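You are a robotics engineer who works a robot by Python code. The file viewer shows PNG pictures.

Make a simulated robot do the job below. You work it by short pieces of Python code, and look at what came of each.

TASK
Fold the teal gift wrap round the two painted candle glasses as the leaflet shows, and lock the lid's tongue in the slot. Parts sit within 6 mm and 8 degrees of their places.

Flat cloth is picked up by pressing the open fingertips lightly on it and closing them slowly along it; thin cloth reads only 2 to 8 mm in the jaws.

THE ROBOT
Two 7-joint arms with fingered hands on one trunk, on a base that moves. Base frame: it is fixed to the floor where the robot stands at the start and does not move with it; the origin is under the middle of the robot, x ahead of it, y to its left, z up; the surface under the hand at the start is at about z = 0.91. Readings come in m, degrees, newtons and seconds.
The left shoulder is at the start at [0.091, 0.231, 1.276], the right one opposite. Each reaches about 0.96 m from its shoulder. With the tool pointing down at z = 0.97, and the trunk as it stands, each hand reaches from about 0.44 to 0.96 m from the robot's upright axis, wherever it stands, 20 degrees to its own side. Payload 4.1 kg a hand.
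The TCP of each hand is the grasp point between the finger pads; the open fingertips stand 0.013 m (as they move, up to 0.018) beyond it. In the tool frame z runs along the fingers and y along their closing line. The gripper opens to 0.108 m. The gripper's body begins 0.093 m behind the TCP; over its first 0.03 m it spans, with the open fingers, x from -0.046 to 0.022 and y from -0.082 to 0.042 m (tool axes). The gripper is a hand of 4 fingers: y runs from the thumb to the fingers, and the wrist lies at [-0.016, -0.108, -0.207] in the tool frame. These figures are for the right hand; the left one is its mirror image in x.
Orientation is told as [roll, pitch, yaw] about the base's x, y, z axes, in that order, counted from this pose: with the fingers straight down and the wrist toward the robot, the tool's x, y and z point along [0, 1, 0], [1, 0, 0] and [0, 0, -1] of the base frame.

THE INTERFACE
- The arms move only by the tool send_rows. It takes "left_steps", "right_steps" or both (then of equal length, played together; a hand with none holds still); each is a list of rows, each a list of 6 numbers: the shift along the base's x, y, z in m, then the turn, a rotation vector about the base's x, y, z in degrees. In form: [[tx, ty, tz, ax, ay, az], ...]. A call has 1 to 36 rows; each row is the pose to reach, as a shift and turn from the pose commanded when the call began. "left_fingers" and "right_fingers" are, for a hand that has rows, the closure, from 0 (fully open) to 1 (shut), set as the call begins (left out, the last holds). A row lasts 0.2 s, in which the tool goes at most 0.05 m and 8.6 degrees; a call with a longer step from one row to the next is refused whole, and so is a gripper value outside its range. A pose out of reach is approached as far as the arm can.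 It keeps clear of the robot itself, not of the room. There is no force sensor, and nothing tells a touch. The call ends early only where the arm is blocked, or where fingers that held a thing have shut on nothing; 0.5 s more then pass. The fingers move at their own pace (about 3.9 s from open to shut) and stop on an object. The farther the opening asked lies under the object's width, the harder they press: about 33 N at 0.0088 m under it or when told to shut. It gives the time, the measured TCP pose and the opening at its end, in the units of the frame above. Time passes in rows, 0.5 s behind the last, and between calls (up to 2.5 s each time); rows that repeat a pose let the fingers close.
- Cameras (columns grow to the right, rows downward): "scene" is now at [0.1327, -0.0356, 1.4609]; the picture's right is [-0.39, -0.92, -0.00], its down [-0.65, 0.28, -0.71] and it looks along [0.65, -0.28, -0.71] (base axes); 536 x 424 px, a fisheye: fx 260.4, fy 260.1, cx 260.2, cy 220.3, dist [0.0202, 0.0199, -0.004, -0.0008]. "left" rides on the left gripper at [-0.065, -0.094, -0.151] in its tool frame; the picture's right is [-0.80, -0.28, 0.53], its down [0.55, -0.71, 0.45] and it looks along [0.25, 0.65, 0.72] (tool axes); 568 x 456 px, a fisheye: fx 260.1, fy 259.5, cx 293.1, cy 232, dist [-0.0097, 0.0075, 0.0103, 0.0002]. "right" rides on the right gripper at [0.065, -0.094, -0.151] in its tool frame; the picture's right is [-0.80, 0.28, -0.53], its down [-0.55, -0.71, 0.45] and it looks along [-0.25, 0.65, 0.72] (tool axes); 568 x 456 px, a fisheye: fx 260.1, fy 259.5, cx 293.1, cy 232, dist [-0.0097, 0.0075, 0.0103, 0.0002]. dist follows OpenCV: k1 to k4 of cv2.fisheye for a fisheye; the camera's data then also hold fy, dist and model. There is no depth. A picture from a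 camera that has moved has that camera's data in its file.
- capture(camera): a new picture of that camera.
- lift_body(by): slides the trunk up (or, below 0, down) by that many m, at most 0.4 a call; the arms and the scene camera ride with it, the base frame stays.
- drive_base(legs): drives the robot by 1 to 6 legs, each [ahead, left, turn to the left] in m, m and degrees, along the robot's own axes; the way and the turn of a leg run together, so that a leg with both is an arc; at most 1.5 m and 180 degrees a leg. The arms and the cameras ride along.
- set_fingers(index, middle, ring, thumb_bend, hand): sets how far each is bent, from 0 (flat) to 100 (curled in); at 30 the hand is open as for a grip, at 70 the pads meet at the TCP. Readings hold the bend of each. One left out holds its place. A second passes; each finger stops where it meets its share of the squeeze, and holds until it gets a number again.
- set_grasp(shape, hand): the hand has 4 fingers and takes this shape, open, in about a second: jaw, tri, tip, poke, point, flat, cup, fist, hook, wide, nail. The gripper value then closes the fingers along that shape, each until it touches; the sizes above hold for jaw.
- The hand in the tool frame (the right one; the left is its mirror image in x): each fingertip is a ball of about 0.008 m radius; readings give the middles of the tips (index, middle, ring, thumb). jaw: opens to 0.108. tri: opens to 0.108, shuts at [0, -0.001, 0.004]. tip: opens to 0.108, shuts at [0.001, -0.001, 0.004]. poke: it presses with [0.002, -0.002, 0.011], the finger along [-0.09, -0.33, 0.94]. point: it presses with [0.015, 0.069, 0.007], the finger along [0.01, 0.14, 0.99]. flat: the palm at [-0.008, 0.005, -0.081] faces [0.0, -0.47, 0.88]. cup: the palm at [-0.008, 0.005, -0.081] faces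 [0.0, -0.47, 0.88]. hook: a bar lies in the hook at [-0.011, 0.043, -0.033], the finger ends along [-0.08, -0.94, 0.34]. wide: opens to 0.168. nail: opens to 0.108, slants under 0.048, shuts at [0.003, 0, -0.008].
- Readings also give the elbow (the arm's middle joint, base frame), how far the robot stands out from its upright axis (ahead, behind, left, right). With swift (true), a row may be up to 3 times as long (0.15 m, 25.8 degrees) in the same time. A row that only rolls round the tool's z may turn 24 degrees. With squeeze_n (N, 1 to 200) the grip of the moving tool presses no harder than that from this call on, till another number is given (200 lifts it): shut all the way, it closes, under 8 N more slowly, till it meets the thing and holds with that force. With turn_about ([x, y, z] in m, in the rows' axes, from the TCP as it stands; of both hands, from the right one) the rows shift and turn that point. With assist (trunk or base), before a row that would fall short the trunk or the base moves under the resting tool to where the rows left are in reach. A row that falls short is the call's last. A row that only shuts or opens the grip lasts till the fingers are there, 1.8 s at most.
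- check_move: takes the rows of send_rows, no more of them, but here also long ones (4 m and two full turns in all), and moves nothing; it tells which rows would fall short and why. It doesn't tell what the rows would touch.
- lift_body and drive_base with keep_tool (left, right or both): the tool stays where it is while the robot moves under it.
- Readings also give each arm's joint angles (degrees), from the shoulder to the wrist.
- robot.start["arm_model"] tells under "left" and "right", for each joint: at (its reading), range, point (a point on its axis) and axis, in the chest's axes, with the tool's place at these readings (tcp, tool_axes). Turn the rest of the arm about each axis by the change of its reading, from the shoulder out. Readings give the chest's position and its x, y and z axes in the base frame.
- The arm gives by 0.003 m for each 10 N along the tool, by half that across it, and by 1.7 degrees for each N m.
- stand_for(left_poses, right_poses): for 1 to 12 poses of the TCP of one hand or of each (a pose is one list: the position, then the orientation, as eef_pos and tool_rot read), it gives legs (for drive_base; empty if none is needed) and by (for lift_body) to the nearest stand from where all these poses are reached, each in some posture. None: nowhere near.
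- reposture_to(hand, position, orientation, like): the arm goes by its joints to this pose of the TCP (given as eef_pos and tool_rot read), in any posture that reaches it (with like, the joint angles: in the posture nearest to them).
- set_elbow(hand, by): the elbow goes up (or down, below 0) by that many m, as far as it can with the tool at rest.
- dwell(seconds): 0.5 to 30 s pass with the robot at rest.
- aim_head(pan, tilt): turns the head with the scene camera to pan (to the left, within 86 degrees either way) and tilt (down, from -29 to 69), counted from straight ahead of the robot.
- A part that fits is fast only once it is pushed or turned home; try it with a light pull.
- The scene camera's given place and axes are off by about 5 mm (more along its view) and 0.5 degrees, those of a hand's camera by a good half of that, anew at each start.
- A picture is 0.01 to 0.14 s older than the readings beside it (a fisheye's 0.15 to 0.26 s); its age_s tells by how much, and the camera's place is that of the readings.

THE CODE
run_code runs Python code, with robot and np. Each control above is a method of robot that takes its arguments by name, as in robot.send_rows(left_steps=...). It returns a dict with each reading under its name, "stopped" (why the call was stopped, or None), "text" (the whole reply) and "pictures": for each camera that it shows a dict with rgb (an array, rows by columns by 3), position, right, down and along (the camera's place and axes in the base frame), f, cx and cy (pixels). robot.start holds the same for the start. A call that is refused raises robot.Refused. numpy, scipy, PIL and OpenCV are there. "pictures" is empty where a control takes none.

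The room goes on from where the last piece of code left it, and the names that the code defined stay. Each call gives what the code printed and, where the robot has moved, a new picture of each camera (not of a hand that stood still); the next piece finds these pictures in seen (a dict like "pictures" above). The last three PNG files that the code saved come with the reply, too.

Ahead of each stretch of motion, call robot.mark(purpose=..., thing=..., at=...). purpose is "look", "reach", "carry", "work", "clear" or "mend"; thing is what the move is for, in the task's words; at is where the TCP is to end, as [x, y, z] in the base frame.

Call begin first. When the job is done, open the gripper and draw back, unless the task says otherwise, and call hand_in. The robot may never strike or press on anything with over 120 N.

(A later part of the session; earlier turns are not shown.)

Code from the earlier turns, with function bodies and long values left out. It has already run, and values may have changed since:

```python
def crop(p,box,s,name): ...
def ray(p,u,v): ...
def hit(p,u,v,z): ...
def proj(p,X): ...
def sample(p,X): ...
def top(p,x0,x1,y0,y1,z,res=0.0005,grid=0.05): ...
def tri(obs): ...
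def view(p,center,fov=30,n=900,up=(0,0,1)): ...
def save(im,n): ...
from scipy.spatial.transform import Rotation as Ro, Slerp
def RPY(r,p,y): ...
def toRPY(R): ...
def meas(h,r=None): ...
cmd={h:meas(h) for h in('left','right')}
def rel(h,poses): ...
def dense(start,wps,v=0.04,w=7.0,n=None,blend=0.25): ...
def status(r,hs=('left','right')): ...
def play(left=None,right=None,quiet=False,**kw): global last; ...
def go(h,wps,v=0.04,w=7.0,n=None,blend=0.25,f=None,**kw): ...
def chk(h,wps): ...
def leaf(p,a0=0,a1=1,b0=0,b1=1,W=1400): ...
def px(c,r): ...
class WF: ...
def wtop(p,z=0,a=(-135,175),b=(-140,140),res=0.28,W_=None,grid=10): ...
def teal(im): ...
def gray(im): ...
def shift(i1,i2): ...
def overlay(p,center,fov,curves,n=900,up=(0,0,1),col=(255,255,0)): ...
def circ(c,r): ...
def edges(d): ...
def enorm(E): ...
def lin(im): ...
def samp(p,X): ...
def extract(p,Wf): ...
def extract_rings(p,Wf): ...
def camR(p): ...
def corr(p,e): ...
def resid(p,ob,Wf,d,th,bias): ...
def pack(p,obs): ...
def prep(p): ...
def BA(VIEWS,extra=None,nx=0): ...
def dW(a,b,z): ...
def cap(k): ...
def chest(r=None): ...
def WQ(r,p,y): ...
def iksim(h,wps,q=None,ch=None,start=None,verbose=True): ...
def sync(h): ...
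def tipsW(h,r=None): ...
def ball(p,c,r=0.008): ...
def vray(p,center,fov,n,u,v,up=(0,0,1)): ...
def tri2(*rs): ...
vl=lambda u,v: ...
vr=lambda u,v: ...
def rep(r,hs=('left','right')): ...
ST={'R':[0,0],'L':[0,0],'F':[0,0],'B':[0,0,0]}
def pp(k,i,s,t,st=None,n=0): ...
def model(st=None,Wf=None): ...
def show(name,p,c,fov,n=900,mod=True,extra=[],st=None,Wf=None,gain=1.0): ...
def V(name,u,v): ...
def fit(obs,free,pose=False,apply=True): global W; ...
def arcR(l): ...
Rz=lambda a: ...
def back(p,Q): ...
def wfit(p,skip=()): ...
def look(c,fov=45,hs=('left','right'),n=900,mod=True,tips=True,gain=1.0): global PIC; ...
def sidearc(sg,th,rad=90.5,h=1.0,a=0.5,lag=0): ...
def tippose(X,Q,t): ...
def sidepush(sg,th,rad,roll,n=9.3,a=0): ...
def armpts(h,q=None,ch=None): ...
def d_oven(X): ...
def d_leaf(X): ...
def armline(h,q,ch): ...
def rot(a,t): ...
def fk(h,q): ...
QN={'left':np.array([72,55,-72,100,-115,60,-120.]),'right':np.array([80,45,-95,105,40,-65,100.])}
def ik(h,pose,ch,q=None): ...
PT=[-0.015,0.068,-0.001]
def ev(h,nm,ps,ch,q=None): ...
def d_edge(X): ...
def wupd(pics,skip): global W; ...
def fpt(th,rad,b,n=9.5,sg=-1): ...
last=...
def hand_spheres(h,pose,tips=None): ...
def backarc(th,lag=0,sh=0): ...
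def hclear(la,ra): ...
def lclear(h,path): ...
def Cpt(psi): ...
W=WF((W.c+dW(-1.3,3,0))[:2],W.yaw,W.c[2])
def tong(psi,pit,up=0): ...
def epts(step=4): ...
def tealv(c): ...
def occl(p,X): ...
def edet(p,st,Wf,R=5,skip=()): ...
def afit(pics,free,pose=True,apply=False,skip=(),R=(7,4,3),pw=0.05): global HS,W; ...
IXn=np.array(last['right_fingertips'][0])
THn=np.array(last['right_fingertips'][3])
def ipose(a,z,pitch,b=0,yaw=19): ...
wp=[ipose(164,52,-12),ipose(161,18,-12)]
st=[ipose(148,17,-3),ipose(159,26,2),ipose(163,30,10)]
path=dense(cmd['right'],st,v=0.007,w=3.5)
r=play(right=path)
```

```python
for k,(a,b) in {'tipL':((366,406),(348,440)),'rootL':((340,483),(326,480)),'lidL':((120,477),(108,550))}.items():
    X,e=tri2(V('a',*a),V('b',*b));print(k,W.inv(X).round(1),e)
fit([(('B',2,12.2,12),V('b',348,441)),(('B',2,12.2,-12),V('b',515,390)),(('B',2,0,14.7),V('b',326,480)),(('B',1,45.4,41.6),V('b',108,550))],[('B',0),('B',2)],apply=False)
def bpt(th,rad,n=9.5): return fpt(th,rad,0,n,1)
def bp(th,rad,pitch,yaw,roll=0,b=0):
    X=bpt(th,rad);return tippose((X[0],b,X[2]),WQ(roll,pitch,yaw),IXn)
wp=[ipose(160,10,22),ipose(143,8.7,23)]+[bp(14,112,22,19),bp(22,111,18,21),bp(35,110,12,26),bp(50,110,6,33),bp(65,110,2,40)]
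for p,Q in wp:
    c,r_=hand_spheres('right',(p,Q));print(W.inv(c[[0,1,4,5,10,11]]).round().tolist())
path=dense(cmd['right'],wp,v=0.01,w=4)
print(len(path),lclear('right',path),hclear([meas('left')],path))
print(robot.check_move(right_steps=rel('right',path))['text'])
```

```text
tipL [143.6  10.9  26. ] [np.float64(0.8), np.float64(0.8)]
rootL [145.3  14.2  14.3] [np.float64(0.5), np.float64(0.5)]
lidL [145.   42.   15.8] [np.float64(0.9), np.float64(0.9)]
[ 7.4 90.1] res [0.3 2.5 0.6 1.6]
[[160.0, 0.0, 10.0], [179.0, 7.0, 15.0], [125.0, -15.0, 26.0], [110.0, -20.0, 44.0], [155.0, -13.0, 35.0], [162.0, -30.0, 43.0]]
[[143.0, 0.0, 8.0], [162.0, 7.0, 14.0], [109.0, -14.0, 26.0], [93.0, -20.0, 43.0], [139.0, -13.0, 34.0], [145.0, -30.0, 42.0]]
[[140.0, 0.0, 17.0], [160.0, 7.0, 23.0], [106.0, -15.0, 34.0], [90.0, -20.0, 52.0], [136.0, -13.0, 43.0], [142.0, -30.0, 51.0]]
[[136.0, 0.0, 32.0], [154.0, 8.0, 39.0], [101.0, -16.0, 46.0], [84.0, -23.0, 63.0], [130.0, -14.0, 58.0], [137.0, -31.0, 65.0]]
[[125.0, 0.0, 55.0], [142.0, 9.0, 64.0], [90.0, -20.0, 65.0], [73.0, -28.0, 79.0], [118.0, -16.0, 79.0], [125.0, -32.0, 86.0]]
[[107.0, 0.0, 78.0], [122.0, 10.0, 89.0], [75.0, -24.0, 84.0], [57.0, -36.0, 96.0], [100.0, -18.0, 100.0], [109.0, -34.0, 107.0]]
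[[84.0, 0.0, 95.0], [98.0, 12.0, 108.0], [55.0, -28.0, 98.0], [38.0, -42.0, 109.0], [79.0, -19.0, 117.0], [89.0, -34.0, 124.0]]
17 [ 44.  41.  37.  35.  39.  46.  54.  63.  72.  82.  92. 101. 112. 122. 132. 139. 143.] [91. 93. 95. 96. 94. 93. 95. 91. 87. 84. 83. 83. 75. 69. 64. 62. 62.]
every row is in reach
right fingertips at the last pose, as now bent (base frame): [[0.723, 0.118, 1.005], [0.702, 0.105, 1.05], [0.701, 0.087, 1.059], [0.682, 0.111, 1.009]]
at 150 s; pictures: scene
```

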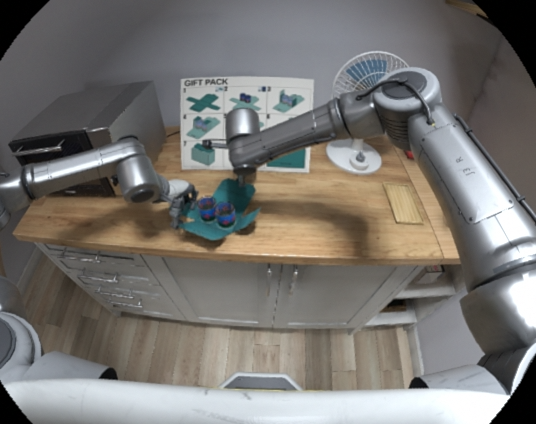

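```python
B_=-24
wp=[ipose(161,20,18,b=B_+2),ipose(159,7.4,23,b=B_),ipose(141.5,7.2,23,b=B_)]
arc=[bp(14,111,22,19,b=B_),bp(22,110,18,21,b=B_),bp(35,109,12,26,b=B_),bp(50,108,6,33,b=B_),bp(66,107,2,40,b=B_)]
RW=(W(25,-115,130),WQ(0,-20,83))
out=[bp(56,122,0,46,b=B_-4),bp(54,145,-4,54,b=B_-25),RW]
p1_=dense(cmd['right'],wp,v=0.008,w=4,blend=0.12);p2_=dense(p1_[-1],arc,v=0.014,w=5);p3_=dense(p2_[-1],out,v=0.02,w=6)
for P_ in(p1_,p2_,p3_):
    print(len(P_),lclear('right',P_),hclear([meas('left')],P_))
    print([W.inv(p+Q@IXn).round().tolist() for p,Q in P_])
print([W.inv(hand_spheres('right',p)[0][10]).round().tolist() for p in p1_])
print([W.inv(p+Q@THn).round().tolist() for p,Q in p3_])
print(robot.check_move(right_steps=rel('right',p1_+p2_+p3_))['text'])
q=last['right_joint angles']
for i,ps in enumerate((p1_+p2_+p3_)[::3]+[RW]): q=ev('right',i,ps,chest(),q)
```

```text
9 [45. 46. 45. 45. 41. 41. 47. 51. 53.] [ 92.  95. 100. 104. 105. 103.  99.  97.  96.]
[[163.0, -2.0, 29.0], [162.0, -7.0, 27.0], [162.0, -14.0, 24.0], [161.0, -21.0, 20.0], [160.0, -23.0, 13.0], [156.0, -24.0, 8.0], [149.0, -24.0, 7.0], [144.0, -24.0, 7.0], [142.0, -24.0, 7.0]]
10 [ 56.  63.  74.  87.  99. 112. 125. 139. 148. 152.] [ 98. 102.  99.  96.  92.  82.  74.  69.  67.  67.]
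[[141.0, -24.0, 11.0], [138.0, -24.0, 20.0], [134.0, -24.0, 33.0], [128.0, -24.0, 46.0], [121.0, -24.0, 57.0], [113.0, -24.0, 68.0], [103.0, -24.0, 78.0], [93.0, -24.0, 86.0], [85.0, -24.0, 91.0], [81.0, -24.0, 94.0]]
11 [148. 141. 135. 138. 149. 168. 187. 206. 225. 238. 245.] [ 72.  84. 105. 126. 139. 137. 138. 141. 143. 136. 134.]
[[87.0, -25.0, 94.0], [98.0, -28.0, 96.0], [111.0, -36.0, 102.0], [115.0, -46.0, 110.0], [107.0, -56.0, 116.0], [91.0, -64.0, 122.0], [75.0, -73.0, 128.0], [58.0, -81.0, 133.0], [41.0, -90.0, 139.0], [30.0, -96.0, 142.0], [25.0, -99.0, 144.0]]
[[154.0, -17.0, 52.0], [154.0, -22.0, 50.0], [154.0, -28.0, 48.0], [155.0, -35.0, 45.0], [155.0, -37.0, 38.0], [152.0, -37.0, 33.0], [145.0, -37.0, 33.0], [140.0, -37.0, 33.0], [137.0, -37.0, 33.0]]
[[58.0, -54.0, 97.0], [70.0, -58.0, 98.0], [86.0, -68.0, 102.0], [92.0, -81.0, 108.0], [88.0, -92.0, 113.0], [75.0, -101.0, 117.0], [62.0, -111.0, 120.0], [49.0, -120.0, 124.0], [36.0, -129.0, 127.0], [27.0, -135.0, 130.0], [23.0, -138.0, 131.0]]
every row is in reach
right fingertips at the last pose, as now bent (base frame): [[0.619, 0.068, 1.054], [0.603, 0.032, 1.087], [0.613, 0.016, 1.094], [0.596, 0.037, 1.042]]
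   r 0              [ 89.  22. -95.  81.  65. -65.  90.] e0.000 marg 45 oven 0.34 leaf 0.20 trunk 0.54 [ 0.48 -0.17  1.25]
   r 1              [ 89.  22. -95.  79.  75. -65.  84.] e0.000 marg 45 oven 0.36 leaf 0.19 trunk 0.55 [ 0.48 -0.18  1.26]
   r 2              [ 89.  21. -95.  77.  81. -65.  80.] e0.000 marg 44 oven 0.35 leaf 0.18 trunk 0.55 [ 0.48 -0.17  1.25]
   r 3              [ 90.  22. -95.  79.  80. -66.  82.] e0.000 marg 45 oven 0.35 leaf 0.19 trunk 0.55 [ 0.48 -0.17  1.26]
   r 4              [ 91.  26. -95.  91.  69. -65.  88.] e0.000 marg 49 oven 0.36 leaf 0.23 trunk 0.54 [ 0.48 -0.2   1.28]
   r 5              [ 92.  31. -95. 103.  57. -64.  91.] e0.000 marg 41 oven 0.37 leaf 0.28 trunk 0.50 [ 0.47 -0.23  1.29]
   r 6              [ 92.  33. -95. 109.  51. -63.  91.] e0.000 marg 35 oven 0.38 leaf 0.31 trunk 0.48 [ 0.46 -0.24  1.3 ]
   r 7              [ 90.  38. -95. 109.  48. -54.  81.] e0.000 marg 35 oven 0.41 leaf 0.29 trunk 0.50 [ 0.45 -0.27  1.29]
   r 8              [ 87.  48. -95. 117.  38. -42.  74.] e0.000 marg 27 oven 0.46 leaf 0.31 trunk 0.49 [ 0.41 -0.33  1.29]
   r 9              [ 82.  55. -95. 124.  26. -29.  70.] e0.000 marg 20 oven 0.51 leaf 0.35 trunk 0.48 [ 0.37 -0.37  1.28]
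   r 10             [ 81.  58. -95. 126.  22. -24.  69.] e0.000 marg 18 oven 0.52 leaf 0.36 trunk 0.48 [ 0.36 -0.38  1.28]
at 150 s; pictures: scene
```

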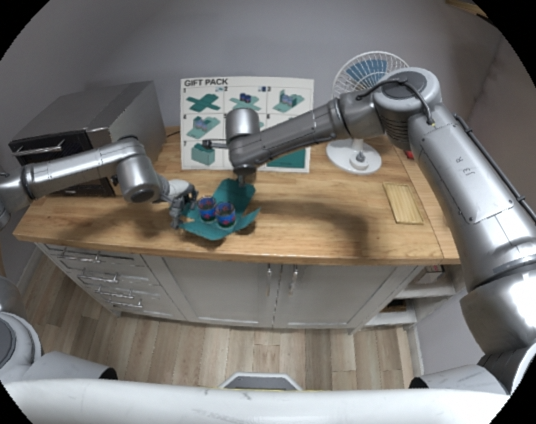

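```python
robot.mark(purpose='work',thing="gift wrap's back wall",at=list(map(float,p2_[-1][0])))
r=play(right=p1_+p2_)
rep(r)
ST['B']=[58,18,90]
look((50,0,50),60,hs=('left','right'),gain=1.2)
for k in PIC: print(k,end=' ');afit([PIC[k]],[('R',0),('R',1),('F',0),('B',0),('B',1)])
```

```text
t 154.3 stopped None
right [0.687, 0.0964, 0.9976] [0.1, 1.8, 7.2] w 0.0255 err mm [-1.2  1.7 -0.5] bend [69.0, 93.0, 95.0, 29.0] q [103.1, 31.9, -108.8, 109.9, 52.1, -52.4, 100.9] elb [0.4601, -0.2151, 1.3624]
left TCP [-31.   80.7   3.1] cmd [-31.7  80.6  -3.1] rpy [0.  3.6 5.6] idx [ 1.3 83.7  9.1] th [-63.3  79.1  14.9] [ -0.1  32.   -8.    1.6 -32.9  -9.7]
right TCP [ 65.6 -37.7  86.3] cmd [ 67.6 -38.4  86.9] rpy [ 0.1  1.8 40.2] idx [ 81.1 -22.7  93.4] th [ 49.9 -51.5  95.8] [  1.5  21.3  -7.7  -0.4 -21.2  -8.8]
left {'R0': 47.9, 'R1': 9.0, 'F0': 40.8, 'B0': 63.0, 'B1': -2.5} [-0.1 -1.4  0.4] mad 0.29 {'R0': 25, 'R1': 27, 'L0': 14, 'F0': 32, 'F1': 36, 'B0': 12, 'B1': 8, 'B2': 1}
right {'R0': 49.7, 'R1': 3.5, 'F0': 41.2, 'B0': 64.5, 'B1': -1.1} [-0.5  1.2  0.4] mad 0.17 {'R0': 28, 'R1': 27, 'L0': 9, 'F0': 32, 'F1': 37, 'B0': 16, 'B1': 17, 'B2': 5}
at 154 s; pictures: scene, right, a.png, b.png
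```

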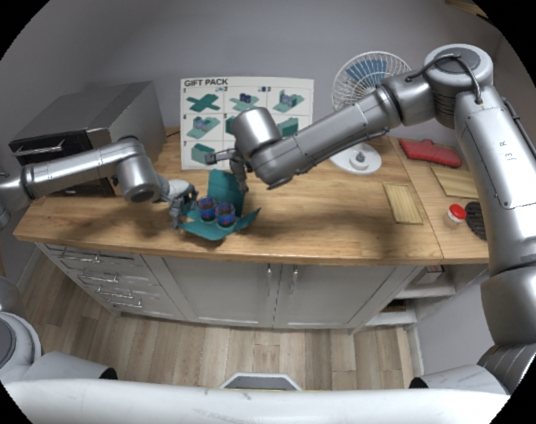

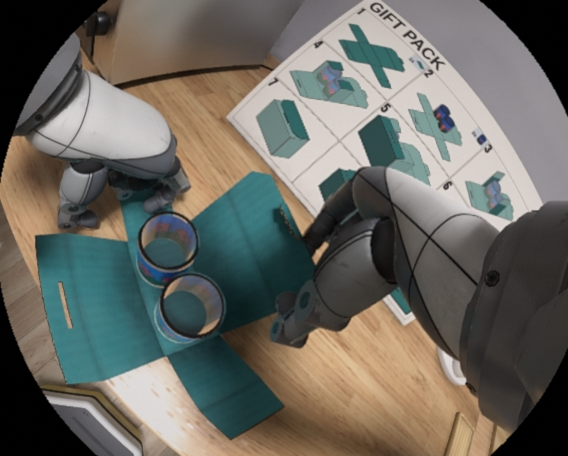

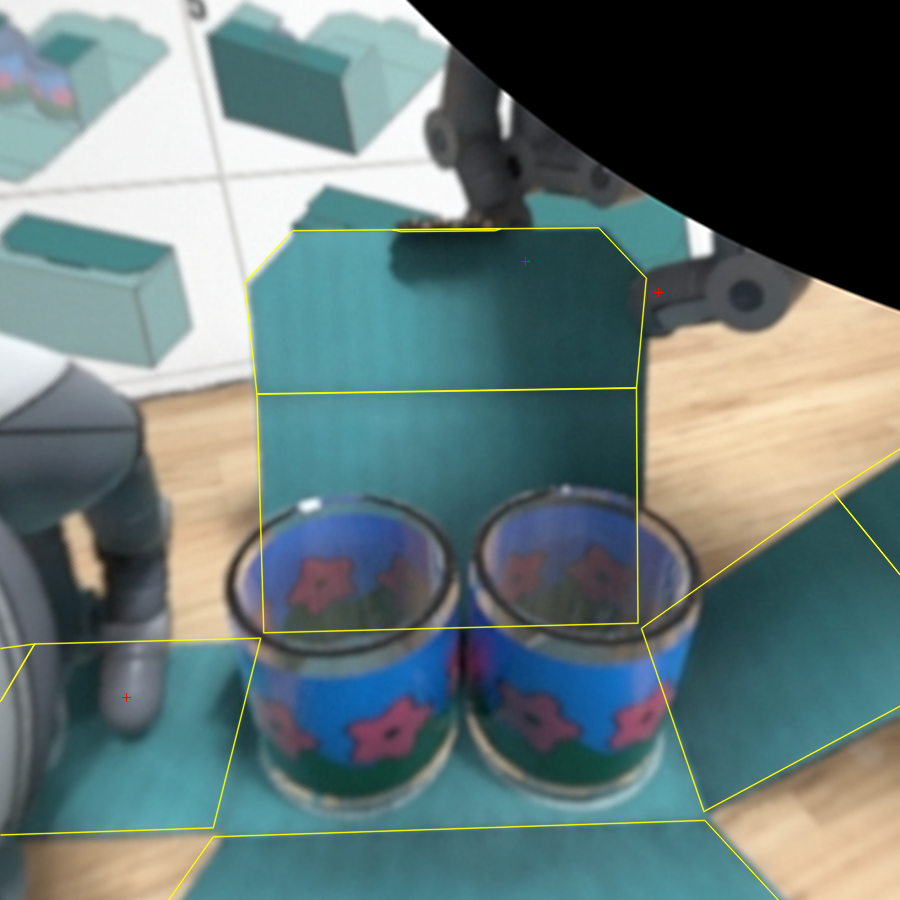

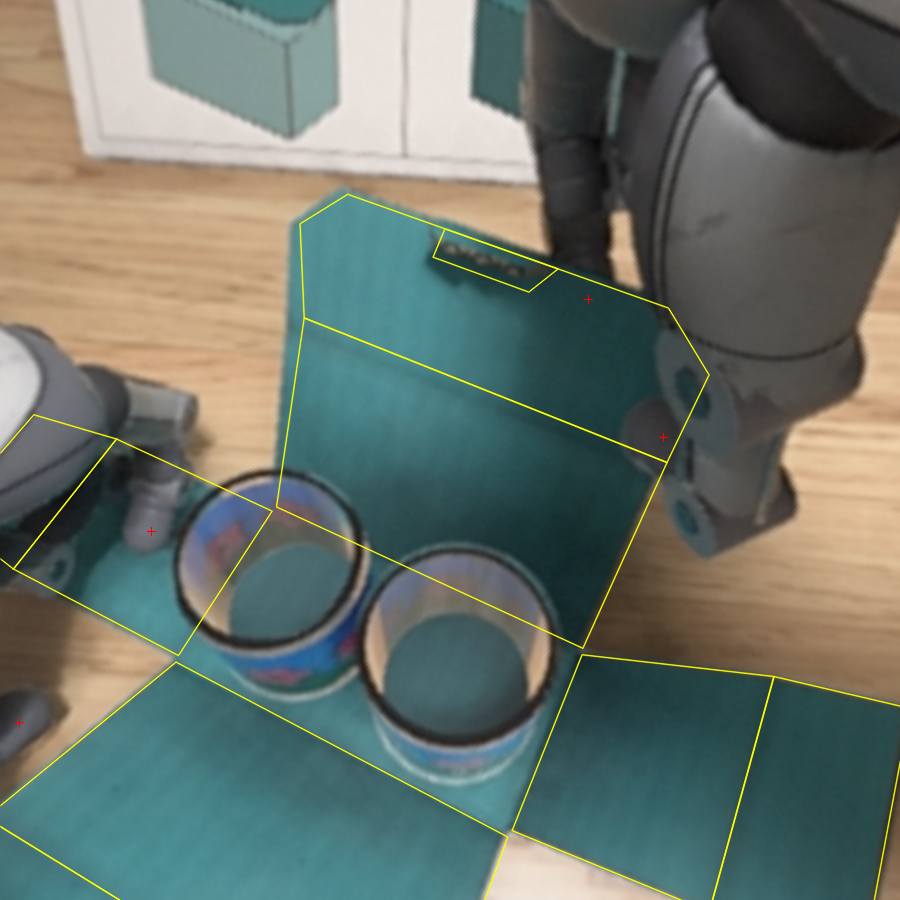

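```python
afit([PIC['left']],[('R',0),('R',1),('F',0),('B',0),('B',1)],apply=True)
pl=dense(cmd['left'],[(W(-29,86,22),WQ(0,2,4)),(W(0,147.5,24),WQ(0,-1,0)),(W(0,147.5,10),WQ(0,-1,0))],v=0.018,w=5)
q=last['left_joint angles'];print(q,QN)
QN0={k:v.copy() for k,v in QN.items()}
for nm,ps in [('hover',pl[-1])]+[(t,sidearc(1,t,lag=l)) for t,l in[(20,3),(40,8),(60,15),(80,27)]]+[(('push',t),sidepush(1,t,50,50)) for t in(45,90)]: q=ev('left',nm,ps,chest(),q)
for ps in [pl[-1],sidearc(1,40,lag=8),sidearc(1,80,lag=27)]:
    c,r_=hand_spheres('left',ps);print((d_oven(c)-r_).min().round(3))
L=[cmd['left']]*4+pl;Rr=p3_+[p3_[-1]]*(len(L)-len(p3_));print(len(L),len(Rr),hclear(L,Rr))
print(robot.check_move(left_steps=rel('left',L),right_steps=rel('right',Rr))['text'])
```

```text
{'R0': 47.9, 'R1': 9.0, 'F0': 40.8, 'B0': 63.0, 'B1': -2.5} [-0.1 -1.4  0.4] mad 0.29 {'R0': 25, 'R1': 27, 'L0': 14, 'F0': 32, 'F1': 36, 'B0': 12, 'B1': 8, 'B2': 1}
[61.2, 68.2, -70.0, 110.3, -123.2, 54.6, -130.6] {'left': array([  72.,   55.,  -72.,  100., -115.,   60., -120.]), 'right': array([ 80.,  45., -95., 105.,  40., -65., 100.])}
   l hover          [  61.   71.  -72.   99. -113.   40. -150.] e0.000 marg 22 oven 0.08 leaf 0.28 trunk 0.60 [0.48 0.63 1.23]
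   l 20             [  66.   68.  -72.  108. -133.   59. -139.] e0.000 marg 31 oven 0.15 leaf 0.31 trunk 0.55 [0.5  0.6  1.24]
   l 40             [  70.   62.  -72.  115. -143.   78. -137.] e0.000 marg 21 oven 0.20 leaf 0.33 trunk 0.50 [0.52 0.57 1.24]
   l 60             [  71.   54.  -72.  119. -152.   96. -140.] e0.000 marg 12 oven 0.21 leaf 0.35 trunk 0.47 [0.55 0.52 1.23]
   l 80             [  71.   47.  -72.  120. -159.  108. -143.] e0.000 marg 5 oven 0.21 leaf 0.36 trunk 0.44 [0.56 0.48 1.21]
   l ('push', 45)   [  44.   67.  -70.   85.  -27.   34. -210.] e0.000 marg -38 oven 0.06 leaf 0.25 trunk 0.66 [0.45 0.64 1.15]
   l ('push', 90)   [  47.   68.  -72.   91.  -30.   29. -205.] e0.000 marg -33 oven 0.09 leaf 0.26 trunk 0.65 [0.45 0.64 1.17]
0.079
0.142
0.204
12 12 [ 73.  84. 105. 126. 140. 137. 142. 157. 167. 172. 176. 176.]
every row is in reach
left fingertips at the last pose, as now bent (base frame): [[0.758, 0.269, 0.929], [0.731, 0.297, 0.971], [0.737, 0.314, 0.98], [0.705, 0.305, 0.928]]
right fingertips at the last pose, as now bent (base frame): [[0.62, 0.068, 1.055], [0.603, 0.032, 1.087], [0.613, 0.016, 1.094], [0.595, 0.037, 1.042]]
at 154 s; pictures: scene
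```

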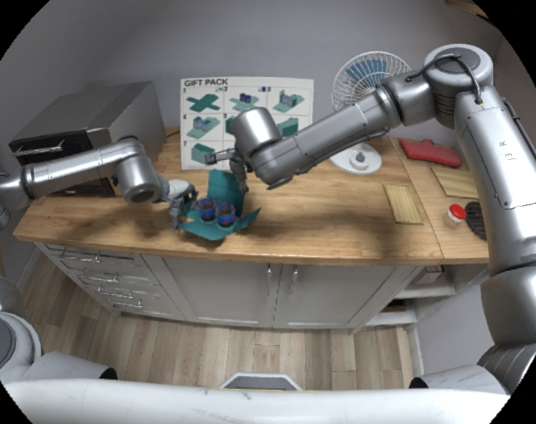

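```python
RW=(W(18,-165,105),WQ(0,-24,80))
out=[bp(56,122,0,46,b=B_-4),bp(54,142,-4,52,b=B_-28),RW]
p3_=dense(cmd['right'],out,v=0.022,w=6)
L=[cmd['left']]*4+pl;Rr=p3_+[p3_[-1]]*(len(L)-len(p3_));L+=[L[-1]]*(len(Rr)-len(L));print(len(L),len(Rr),hclear(L,Rr))
print([W.inv(p+Q@THn).round().tolist() for p,Q in p3_]);print([W.inv(p+Q@IXn).round().tolist() for p,Q in p3_])
A_=[sidearc(1,t,lag=l) for t,l in[(0,0),(20,3),(40,10),(60,20),(80,33),(90,42)]]
print(hclear(A_,[RW]))
print(robot.check_move(left_steps=rel('left',L+A_),right_steps=rel('right',Rr+[RW]*len(A_)))['text'])
q=last['right_joint angles']
QN['right'][2]=-110
for i,ps in enumerate(p3_[::3]+[RW,(W(13,-92,80),WQ(0,-26,83)),(W(13,-32,105),WQ(0,-26,83)),(W(13,0,80),WQ(0,0,83))]): q=ev('right',i,ps,chest(),q)
q=last['left_joint angles']
for nm,X,o in [('pick',(-12,135,62),(-15,-8,0)),('pick',(-12,135,62),(-15,-8,15)),('pick',(-12,135,62),(-20,-15,20)),('pick',(-12,135,62),(-30,-15,30)),('pick',(-12,135,62),(-8,-25,0)),('up',(-12,66,88),(-15,-8,3)),('end',(-12,38,75),(-8,-4,3))]:
    ps=tippose(X,WQ(*o),PT);q=ev('left',o,ps,chest(),q)
```

```text
12 12 [ 74.  87. 110. 131. 147. 152. 166. 186. 199. 212. 219. 219.]
[[59.0, -53.0, 97.0], [72.0, -60.0, 98.0], [87.0, -73.0, 102.0], [89.0, -90.0, 106.0], [80.0, -107.0, 107.0], [67.0, -123.0, 106.0], [54.0, -140.0, 106.0], [41.0, -156.0, 105.0], [27.0, -172.0, 105.0], [19.0, -182.0, 105.0], [14.0, -188.0, 104.0]]
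[[88.0, -24.0, 94.0], [99.0, -29.0, 97.0], [112.0, -40.0, 103.0], [112.0, -56.0, 109.0], [100.0, -71.0, 112.0], [84.0, -86.0, 113.0], [67.0, -102.0, 115.0], [51.0, -118.0, 117.0], [35.0, -134.0, 118.0], [24.0, -145.0, 120.0], [19.0, -150.0, 120.0]]
[218. 176. 143. 116.  97.  85.]
every row is in reach
left fingertips at the last pose, as now bent (base frame): [[0.705, 0.186, 1.007], [0.66, 0.185, 1.041], [0.659, 0.191, 1.061], [0.652, 0.222, 1.008]]
right fingertips at the last pose, as now bent (base frame): [[0.587, 0.027, 1.031], [0.567, -0.01, 1.06], [0.576, -0.027, 1.067], [0.562, -0.002, 1.015]]
   r 0              [ 103.   33. -110.  109.   52.  -49.   99.] e0.000 marg 35 oven 0.38 leaf 0.30 trunk 0.49 [ 0.46 -0.21  1.36]
   r 1              [  99.   43. -110.  112.   39.  -40.   91.] e0.000 marg 32 oven 0.44 leaf 0.30 trunk 0.51 [ 0.43 -0.28  1.35]
   r 2              [  91.   54. -110.  121.   12.  -31.   95.] e0.000 marg 23 oven 0.51 leaf 0.34 trunk 0.49 [ 0.38 -0.35  1.32]
   r 3              [  83.   63. -107.  124.  -16.  -20.  104.] e0.000 marg 20 oven 0.57 leaf 0.37 trunk 0.49 [ 0.33 -0.4   1.29]
   r 4              [  83.   64. -108.  124.  -23.  -18.  110.] e0.000 marg 20 oven 0.58 leaf 0.37 trunk 0.48 [ 0.33 -0.41  1.3 ]
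   r 5              [  82.   52. -107.  113.  -30.  -17.  118.] e0.000 marg 31 oven 0.51 leaf 0.34 trunk 0.49 [ 0.39 -0.36  1.27]
   r 6              [  90.   44. -109.  108.  -26.  -18.  122.] e0.000 marg 36 oven 0.45 leaf 0.32 trunk 0.50 [ 0.42 -0.31  1.3 ]
   r 7              [ 115.   25. -132.   97.    7.   -2.  121.] e0.000 marg 15 oven 0.36 leaf 0.30 trunk 0.52 [ 0.46 -0.15  1.42]
   l (-15, -8, 0)   [  50.   87.  -72.  107.  -81.   19. -175.] e0.000 marg -3 oven 0.14 leaf 0.37 trunk 0.59 [0.39 0.7  1.26]
   l (-15, -8, 15)  [  57.   87.  -72.  119. -128.   31. -114.] e0.000 marg 25 oven 0.18 leaf 0.39 trunk 0.54 [0.4  0.69 1.28]
   l (-20, -15, 20) [  54.   87.  -72.  125. -154.   31.  -86.] e0.000 marg 10 oven 0.21 leaf 0.39 trunk 0.53 [0.4  0.69 1.27]
   l (-30, -15, 30) [  51.   86.  -72.  129. -167.   36.  -64.] e0.000 marg -3 oven 0.23 leaf 0.39 trunk 0.51 [0.4  0.69 1.26]
   l (-8, -25, 0)   [  51.   88.  -73.  122. -170.   18.  -92.] e0.000 marg -6 oven 0.20 leaf 0.38 trunk 0.56 [0.39 0.7  1.27]
   l (-15, -8, 3)   [  60.   85.  -72.  120. -115.   29. -131.] e0.000 marg 24 oven 0.18 leaf 0.40 trunk 0.52 [0.41 0.68 1.28]
   l (-8, -4, 3)    [  65.   79.  -72.  125. -123.   45. -121.] e0.000 marg 19 oven 0.21 leaf 0.40 trunk 0.48 [0.45 0.65 1.28]
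at 154 s; pictures: scene
```

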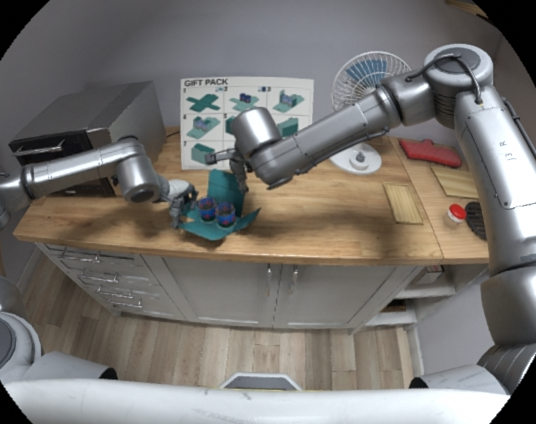

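```python
robot.mark(purpose='reach',thing="gift wrap's left dust flap",at=list(map(float,pl[-1][0])))
r=play(left=L,right=Rr)
rep(r)
ST['B']=[33,0,92]
look((0,130,0),40,hs=('left',),gain=1.4)
PIC['right']=cap('right');PIC['scene']=cap('scene');show('b',PIC['right'],(0,0,30),60)
for k in PIC: print(k,end=' ');afit([PIC[k]],[('R',0),('R',1),('F',0),('B',0)])
```

```text
t 157.2 stopped None
left [0.7307, 0.2857, 0.9214] [0.3, -1.4, -32.4] w 0.0477 err mm [-0.4 -1.2  0.1] bend [58.0, 93.0, 95.0, 31.0] q [60.1, 72.1, -71.0, 100.4, -114.5, 40.6, -148.8] elb [0.4709, 0.6246, 1.2327]
right [0.5781, 0.0138, 1.0155] [-0.2, -24.1, 47.9] w 0.0255 err mm [ 0.2 -0.2 -0.8] bend [70.0, 93.0, 95.0, 29.0] q [73.9, 64.3, -98.0, 128.5, -4.8, -21.9, 86.4] elb [0.3158, -0.4233, 1.2556]
left TCP [  0.3 146.3  10.1] cmd [ -0.  147.5  10. ] rpy [ 0.3 -1.4  0.2] idx [ 32.1 146.2  18.9] th [-32.8 147.7  19. ] [ -0.1  32.   -8.    1.6 -32.9  -9.7]
right TCP [  18.3 -165.   104.2] cmd [  18. -165.  105.] rpy [ -0.2 -24.1  80.5] idx [  18.8 -150.6  119.5] th [  14.8 -187.7  103.6] [  1.8  19.3  -8.1  -0.4 -21.2  -8.8]
left {'R0': 51.0, 'R1': -2.3, 'F0': 42.5, 'B0': 26.1} [-1.3  1.1 -0.5] mad 0.24 {'R0': 12, 'R1': 2, 'L0': 32, 'L1': 21, 'F0': 20, 'F1': 10, 'B0': 22, 'B1': 26, 'B2': 6}
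right {'R0': 45.6, 'R1': 9.0, 'F0': 41.0, 'B0': 27.7} [-1.5  1.4  0.1] mad 0.11 {'R0': 9, 'L0': 15, 'L1': 11, 'F0': 32, 'F1': 36, 'B0': 24, 'B1': 11, 'B2': 1}
scene {'R0': 49.5, 'R1': 5.0, 'F0': 40.6, 'B0': 26.7} [-0.2  1.4 -0.4] mad 0.14 {'R0': 29, 'R1': 17, 'L0': 22, 'L1': 22, 'F0': 30, 'F1': 32, 'B0': 24, 'B1': 32, 'B2': 7}
at 157 s; pictures: scene, right, left, a.png, b.png
```

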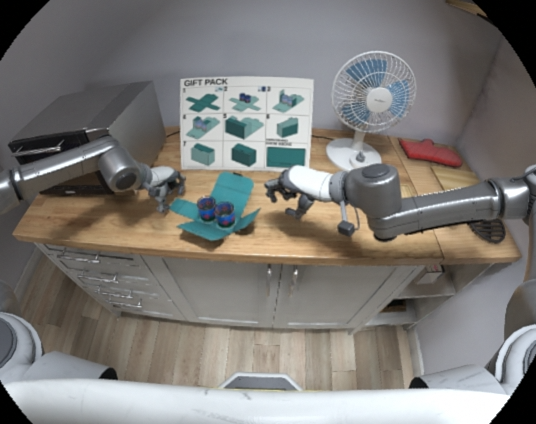

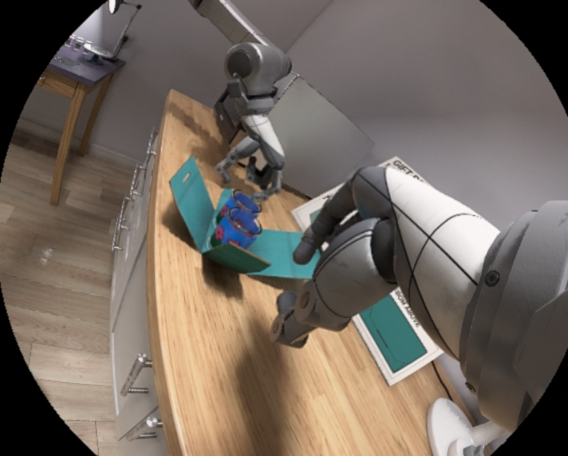

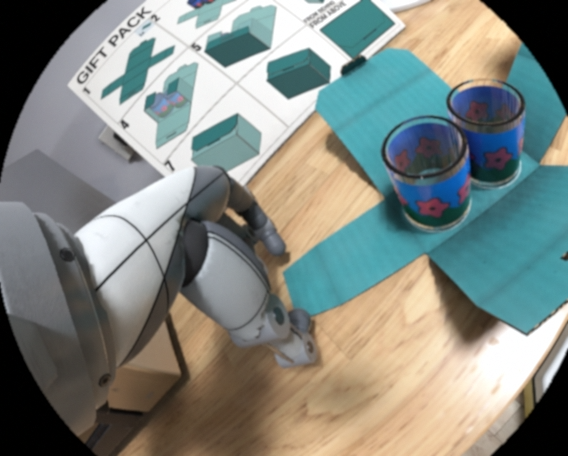

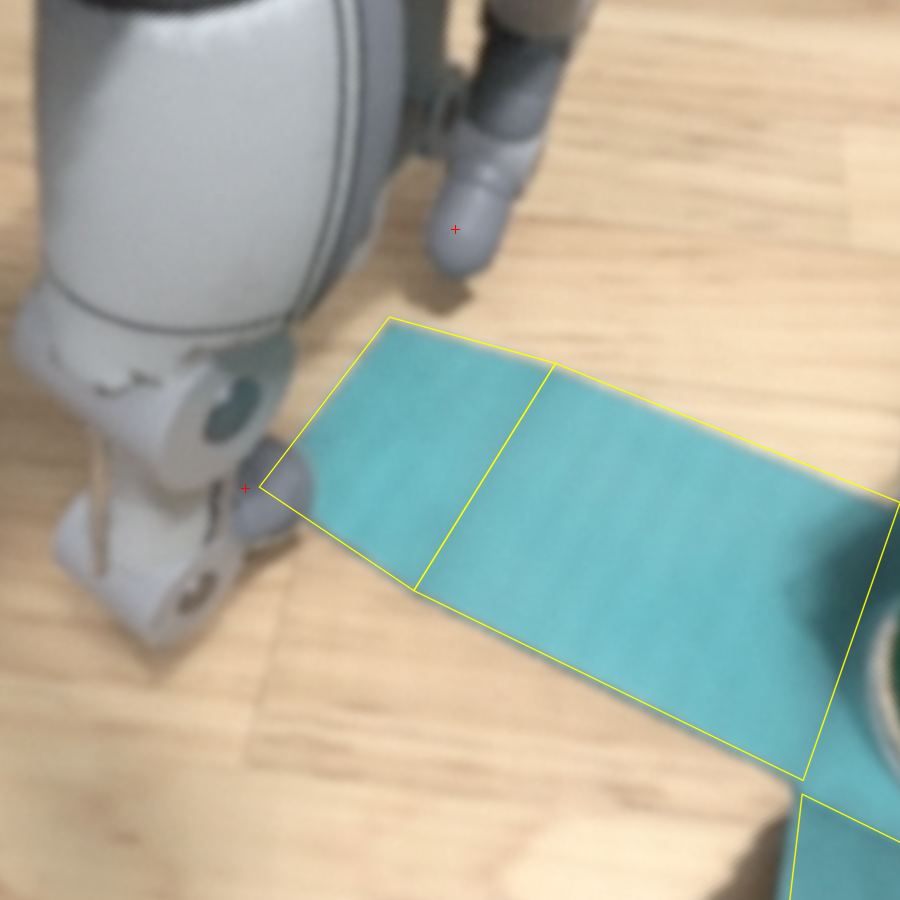

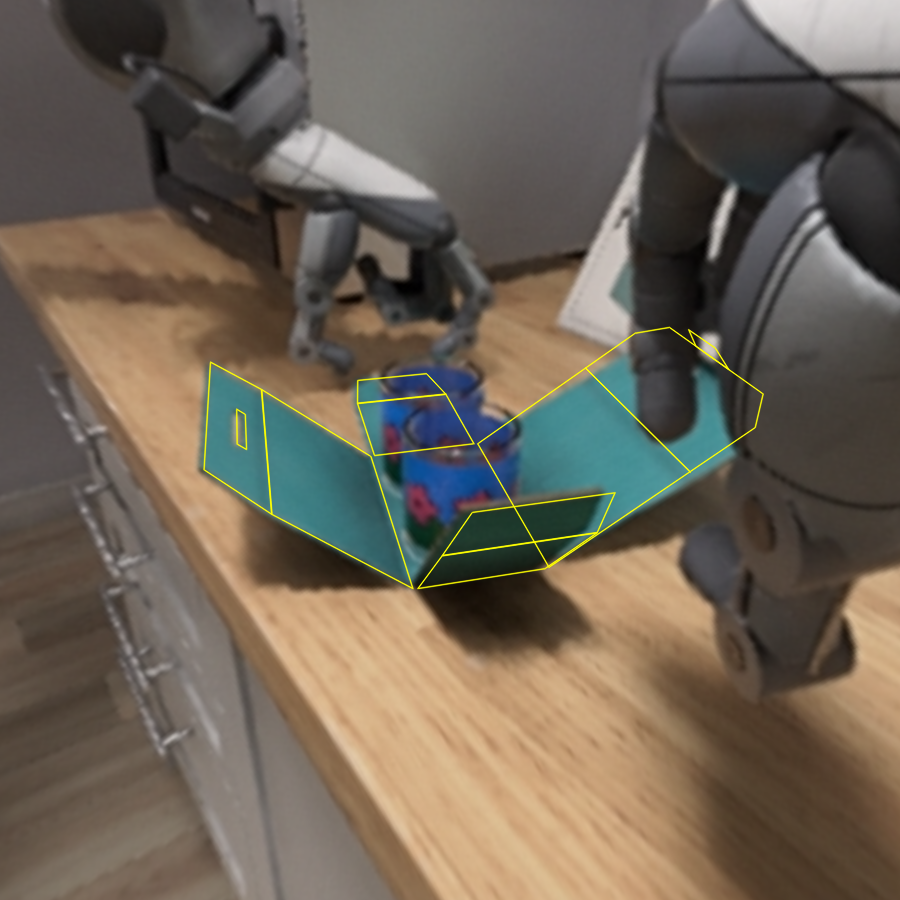

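```python
ST.update(R=[49.5,5],F=[40.8,0.5],B=[27,0,92])
afit([PIC['left']],[],apply=True,skip=('R','F','B'))
g=(W(0.3,147.5,-1.2),WQ(0,-0.7,0))
robot.mark(purpose='reach',thing="gift wrap's left dust flap",at=list(map(float,g[0])))
r=go('left',[g],v=0.006)
rep(r,('left',))
if not r['stopped']:
    r=play(left=[g],left_fingers=1.0,squeeze_n=5);rep(r,('left',))
look((0,140,0),30,hs=('left',),gain=1.4)
afit([PIC['left']],[('L',0)],pose=False,skip=('R','F','B'));
```

```text
{} [-1.3  0.  -0.4] mad 0.04 {'L0': 32, 'L1': 21}
t 158.2 stopped None
left [0.732, 0.2856, 0.9103] [0.3, -1.4, -33.0] w 0.0477 err mm [ 0.8 -1.3  0.2] bend [58.0, 93.0, 95.0, 31.0] q [59.4, 71.4, -71.3, 99.5, -114.6, 39.5, -149.7] elb [0.4732, 0.6233, 1.229]
left TCP [  1.6 146.9  -1. ] cmd [  0.3 147.5  -1.2] rpy [ 0.3 -1.4  0. ] idx [ 33.4 146.7   7.8] th [-30.8 149.3   7.9] [ -0.1  32.   -8.    2.5 -32.2  -9.6]
t 159.5 stopped None
left [0.7317, 0.2859, 0.9102] [0.0, -1.2, -32.8] w 0.0391 err mm [ 0.5 -1.   0.1] bend [64.0, 96.0, 97.0, 29.0] q [59.4, 71.4, -71.3, 99.3, -114.2, 39.5, -149.9] elb [0.4732, 0.6233, 1.229]
left TCP [  1.2 146.9  -1.1] cmd [  0.3 147.5  -1.2] rpy [-0.  -1.2  0.2] idx [ 27.1 146.2   7.6] th [-28.1 147.5   7.9] [ -0.9  26.1  -8.1   0.7 -29.1  -9.6]
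{'L0': 5.2} [] mad 1.81 {'L0': 32, 'L1': 8}
at 159 s; pictures: scene, left, a.png
```

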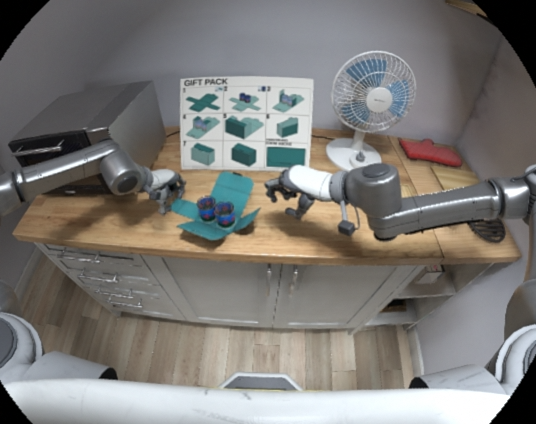

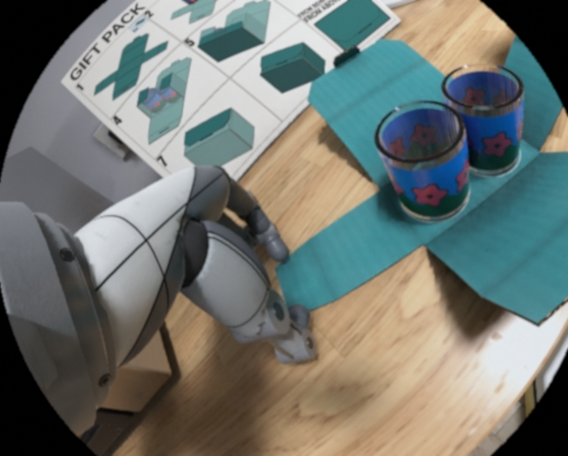

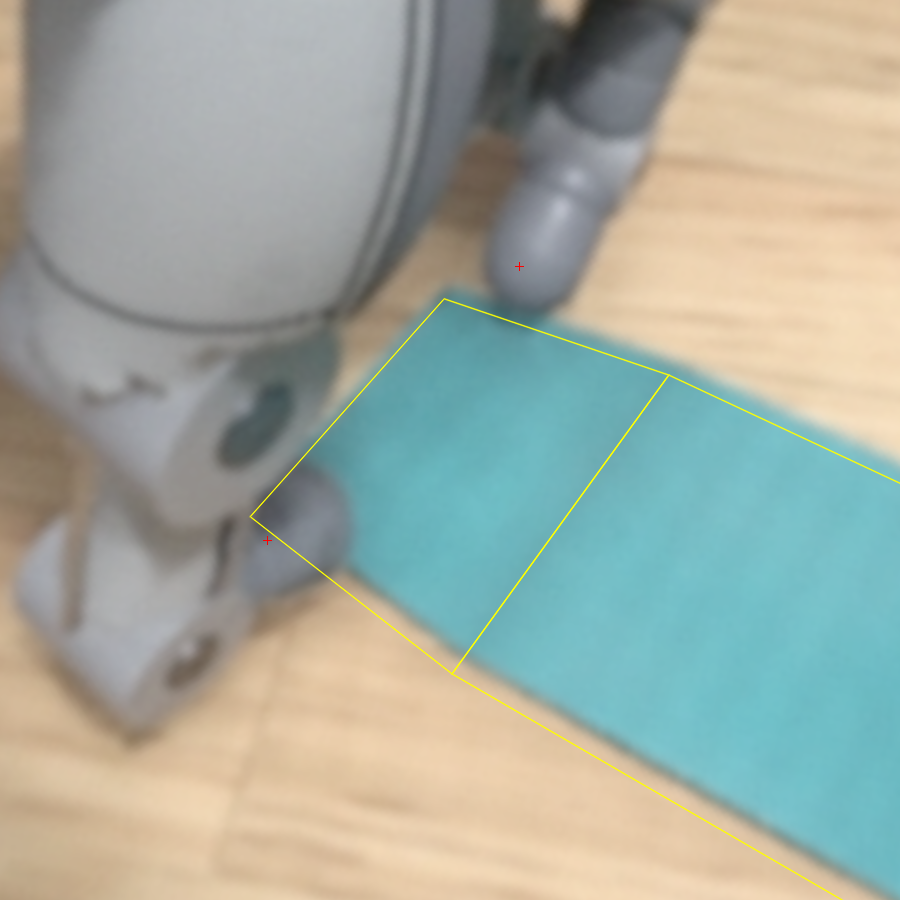

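```python
afit([PIC['left']],[],apply=True,skip=('R','F','B'),R=(9,7,4,3))
afit([cap('scene')],[('R',0),('F',0),('B',0)])
rep(last,('left',))
x=W.inv(cmd['left'][0]);Q0=cmd['left'][1];print(x)
def larc(t,lag,sh=0):
    tt=np.radians(t);rad=x[1]-56.5-0.5-sh;h=0.5
    return (W(x[0],56.5+rad*np.cos(tt)-h*np.sin(tt),rad*np.sin(tt)+h*np.cos(tt)),W.R@Ro.from_euler('x',t-lag,degrees=True).as_matrix()@W.R.T@Q0)
robot.mark(purpose='work',thing="gift wrap's left end wall",at=list(map(float,larc(90,35)[0])))
r=play(left=[larc(t,t*0.15) for t in(1.5,4,8,13,18,22)])
rep(r,('left',));ST['L']=[22,0]
look((0,110,20),45,hs=('left',),gain=1.4)
afit([PIC['left']],[('L',0),('L',1),('F',0),('B',0)],skip=('R',));
```

```text
{} [3.5 1.3 0.3] mad 0.32 {'L0': 32, 'L1': 13}
{'R0': 49.5, 'F0': 40.7, 'B0': 27.3} [-1.8  0.3 -0.1] mad 0.15 {'R0': 30, 'R1': 17, 'L0': 23, 'L1': 15, 'F0': 30, 'F1': 32, 'B0': 24, 'B1': 32, 'B2': 7}
left TCP [ -1.6 145.7  -1.1] cmd [ -2.5 146.3  -1.2] rpy [ 0.  -1.2 -0. ] idx [ 24.3 144.8   7.6] th [-30.9 146.4   7.9] [ -0.9  26.1  -8.1   0.7 -29.1  -9.6]
[ -2.506  146.2512  -1.2   ]
t 161.3 stopped None
left [0.7266, 0.2796, 0.9436] [19.1, -1.1, -33.0] w 0.0385 err mm [-0.8 -1.2 -1.6] bend [64.0, 97.0, 99.0, 29.0] q [66.1, 68.0, -71.4, 110.6, -134.7, 61.6, -137.7] elb [0.4951, 0.5989, 1.2436]
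left TCP [ -2.5 137.6  32.3] cmd [ -2.5 139.1  33.9] rpy [19.1 -1.1 -0.2] idx [ 23.5 134.   40.2] th [-31.8 135.3  41.1] [ -0.9  26.1  -8.1   0.7 -29.1  -9.6]
{'L0': 22.0, 'L1': -6.5, 'F0': 42.8, 'B0': 24.8} [-3.1 -2.6  0. ] mad 0.27 {'L0': 30, 'L1': 11, 'F0': 19, 'F1': 13, 'B0': 9, 'B1': 17, 'B2': 4}
at 161 s; pictures: scene, left, a.png
```

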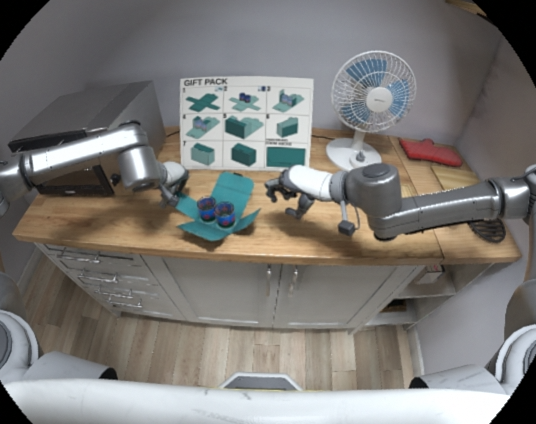

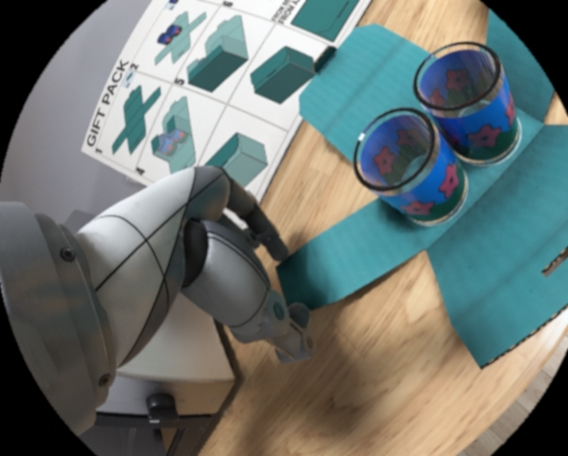

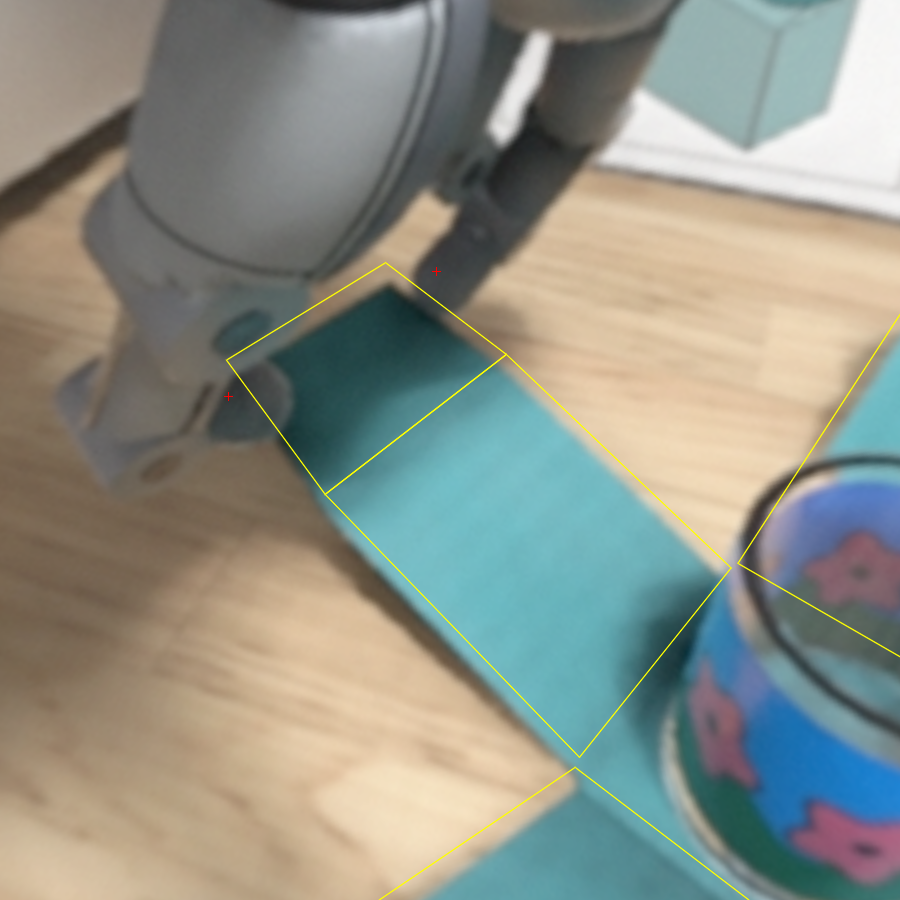

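```python
A_=[larc(t,np.interp(t,[22,55,90],[3.3,12,37])) for t in(25,30,37,44,51,58,65,72,79,84,88,89)]
print(hclear(A_,[RW]));c=robot.check_move(left_steps=rel('left',A_));print(c['text'])
if 'every row is in reach' in c['text']:
    r=play(left=A_);rep(r,('left',));ST['L']=[89,0]
    look((0,30,45),50,hs=('left','right','scene'),gain=1.2)
    for k in PIC: print(k,end=' ');afit([PIC[k]],[('L',0),('L',1),('F',0),('B',0)])
```

```text
[169. 160. 148. 136. 126. 117. 111. 104.  99.  90.  83.  81.]
every row is in reach
left fingertips at the last pose, as now bent (base frame): [[0.701, 0.192, 1.004], [0.657, 0.18, 1.042], [0.657, 0.185, 1.061], [0.655, 0.223, 1.005]]
t 164.2 stopped None
left [0.6829, 0.2106, 1.0] [53.1, -0.5, -33.9] w 0.0372 err mm [-0.3 -1.7 -0.5] bend [63.0, 98.0, 99.0, 29.0] q [85.6, 45.2, -88.9, 119.4, -149.2, 103.4, -128.2] elb [0.5739, 0.4382, 1.2824]
left TCP [-1.9 56.  88.7] cmd [-2.5 57.6 89.2] rpy [53.1 -0.5 -1.1] idx [24.1 50.  92. ] th [-31.2  49.3  94.8] [ -0.8  26.1  -6.2   0.7 -29.1  -9.6]
left {'L0': 86.4, 'L1': 9.5, 'F0': 41.2, 'B0': 26.6} [-1.  -6.  -1.1] mad 0.24 {'R0': 32, 'R1': 8, 'L0': 2, 'L1': 9, 'F0': 7, 'F1': 30, 'B0': 22, 'B1': 12}
right {'L0': 81.8, 'L1': -0.8, 'F0': 42.1, 'B0': 30.1} [-6.  -7.8 -1.5] mad 0.29 {'R0': 8, 'R1': 3, 'L1': 1, 'F0': 7, 'F1': 27, 'B0': 23, 'B1': 9}
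scene {'L0': 86.1, 'L1': -0.9, 'F0': 40.1, 'B0': 27.7} [-1.6 -3.6 -2. ] mad 0.14 {'R0': 21, 'R1': 17, 'L1': 3, 'F0': 12, 'F1': 25, 'B0': 16, 'B1': 16, 'B2': 2}
at 164 s; pictures: scene, left, a.png, b.png, c.png
```

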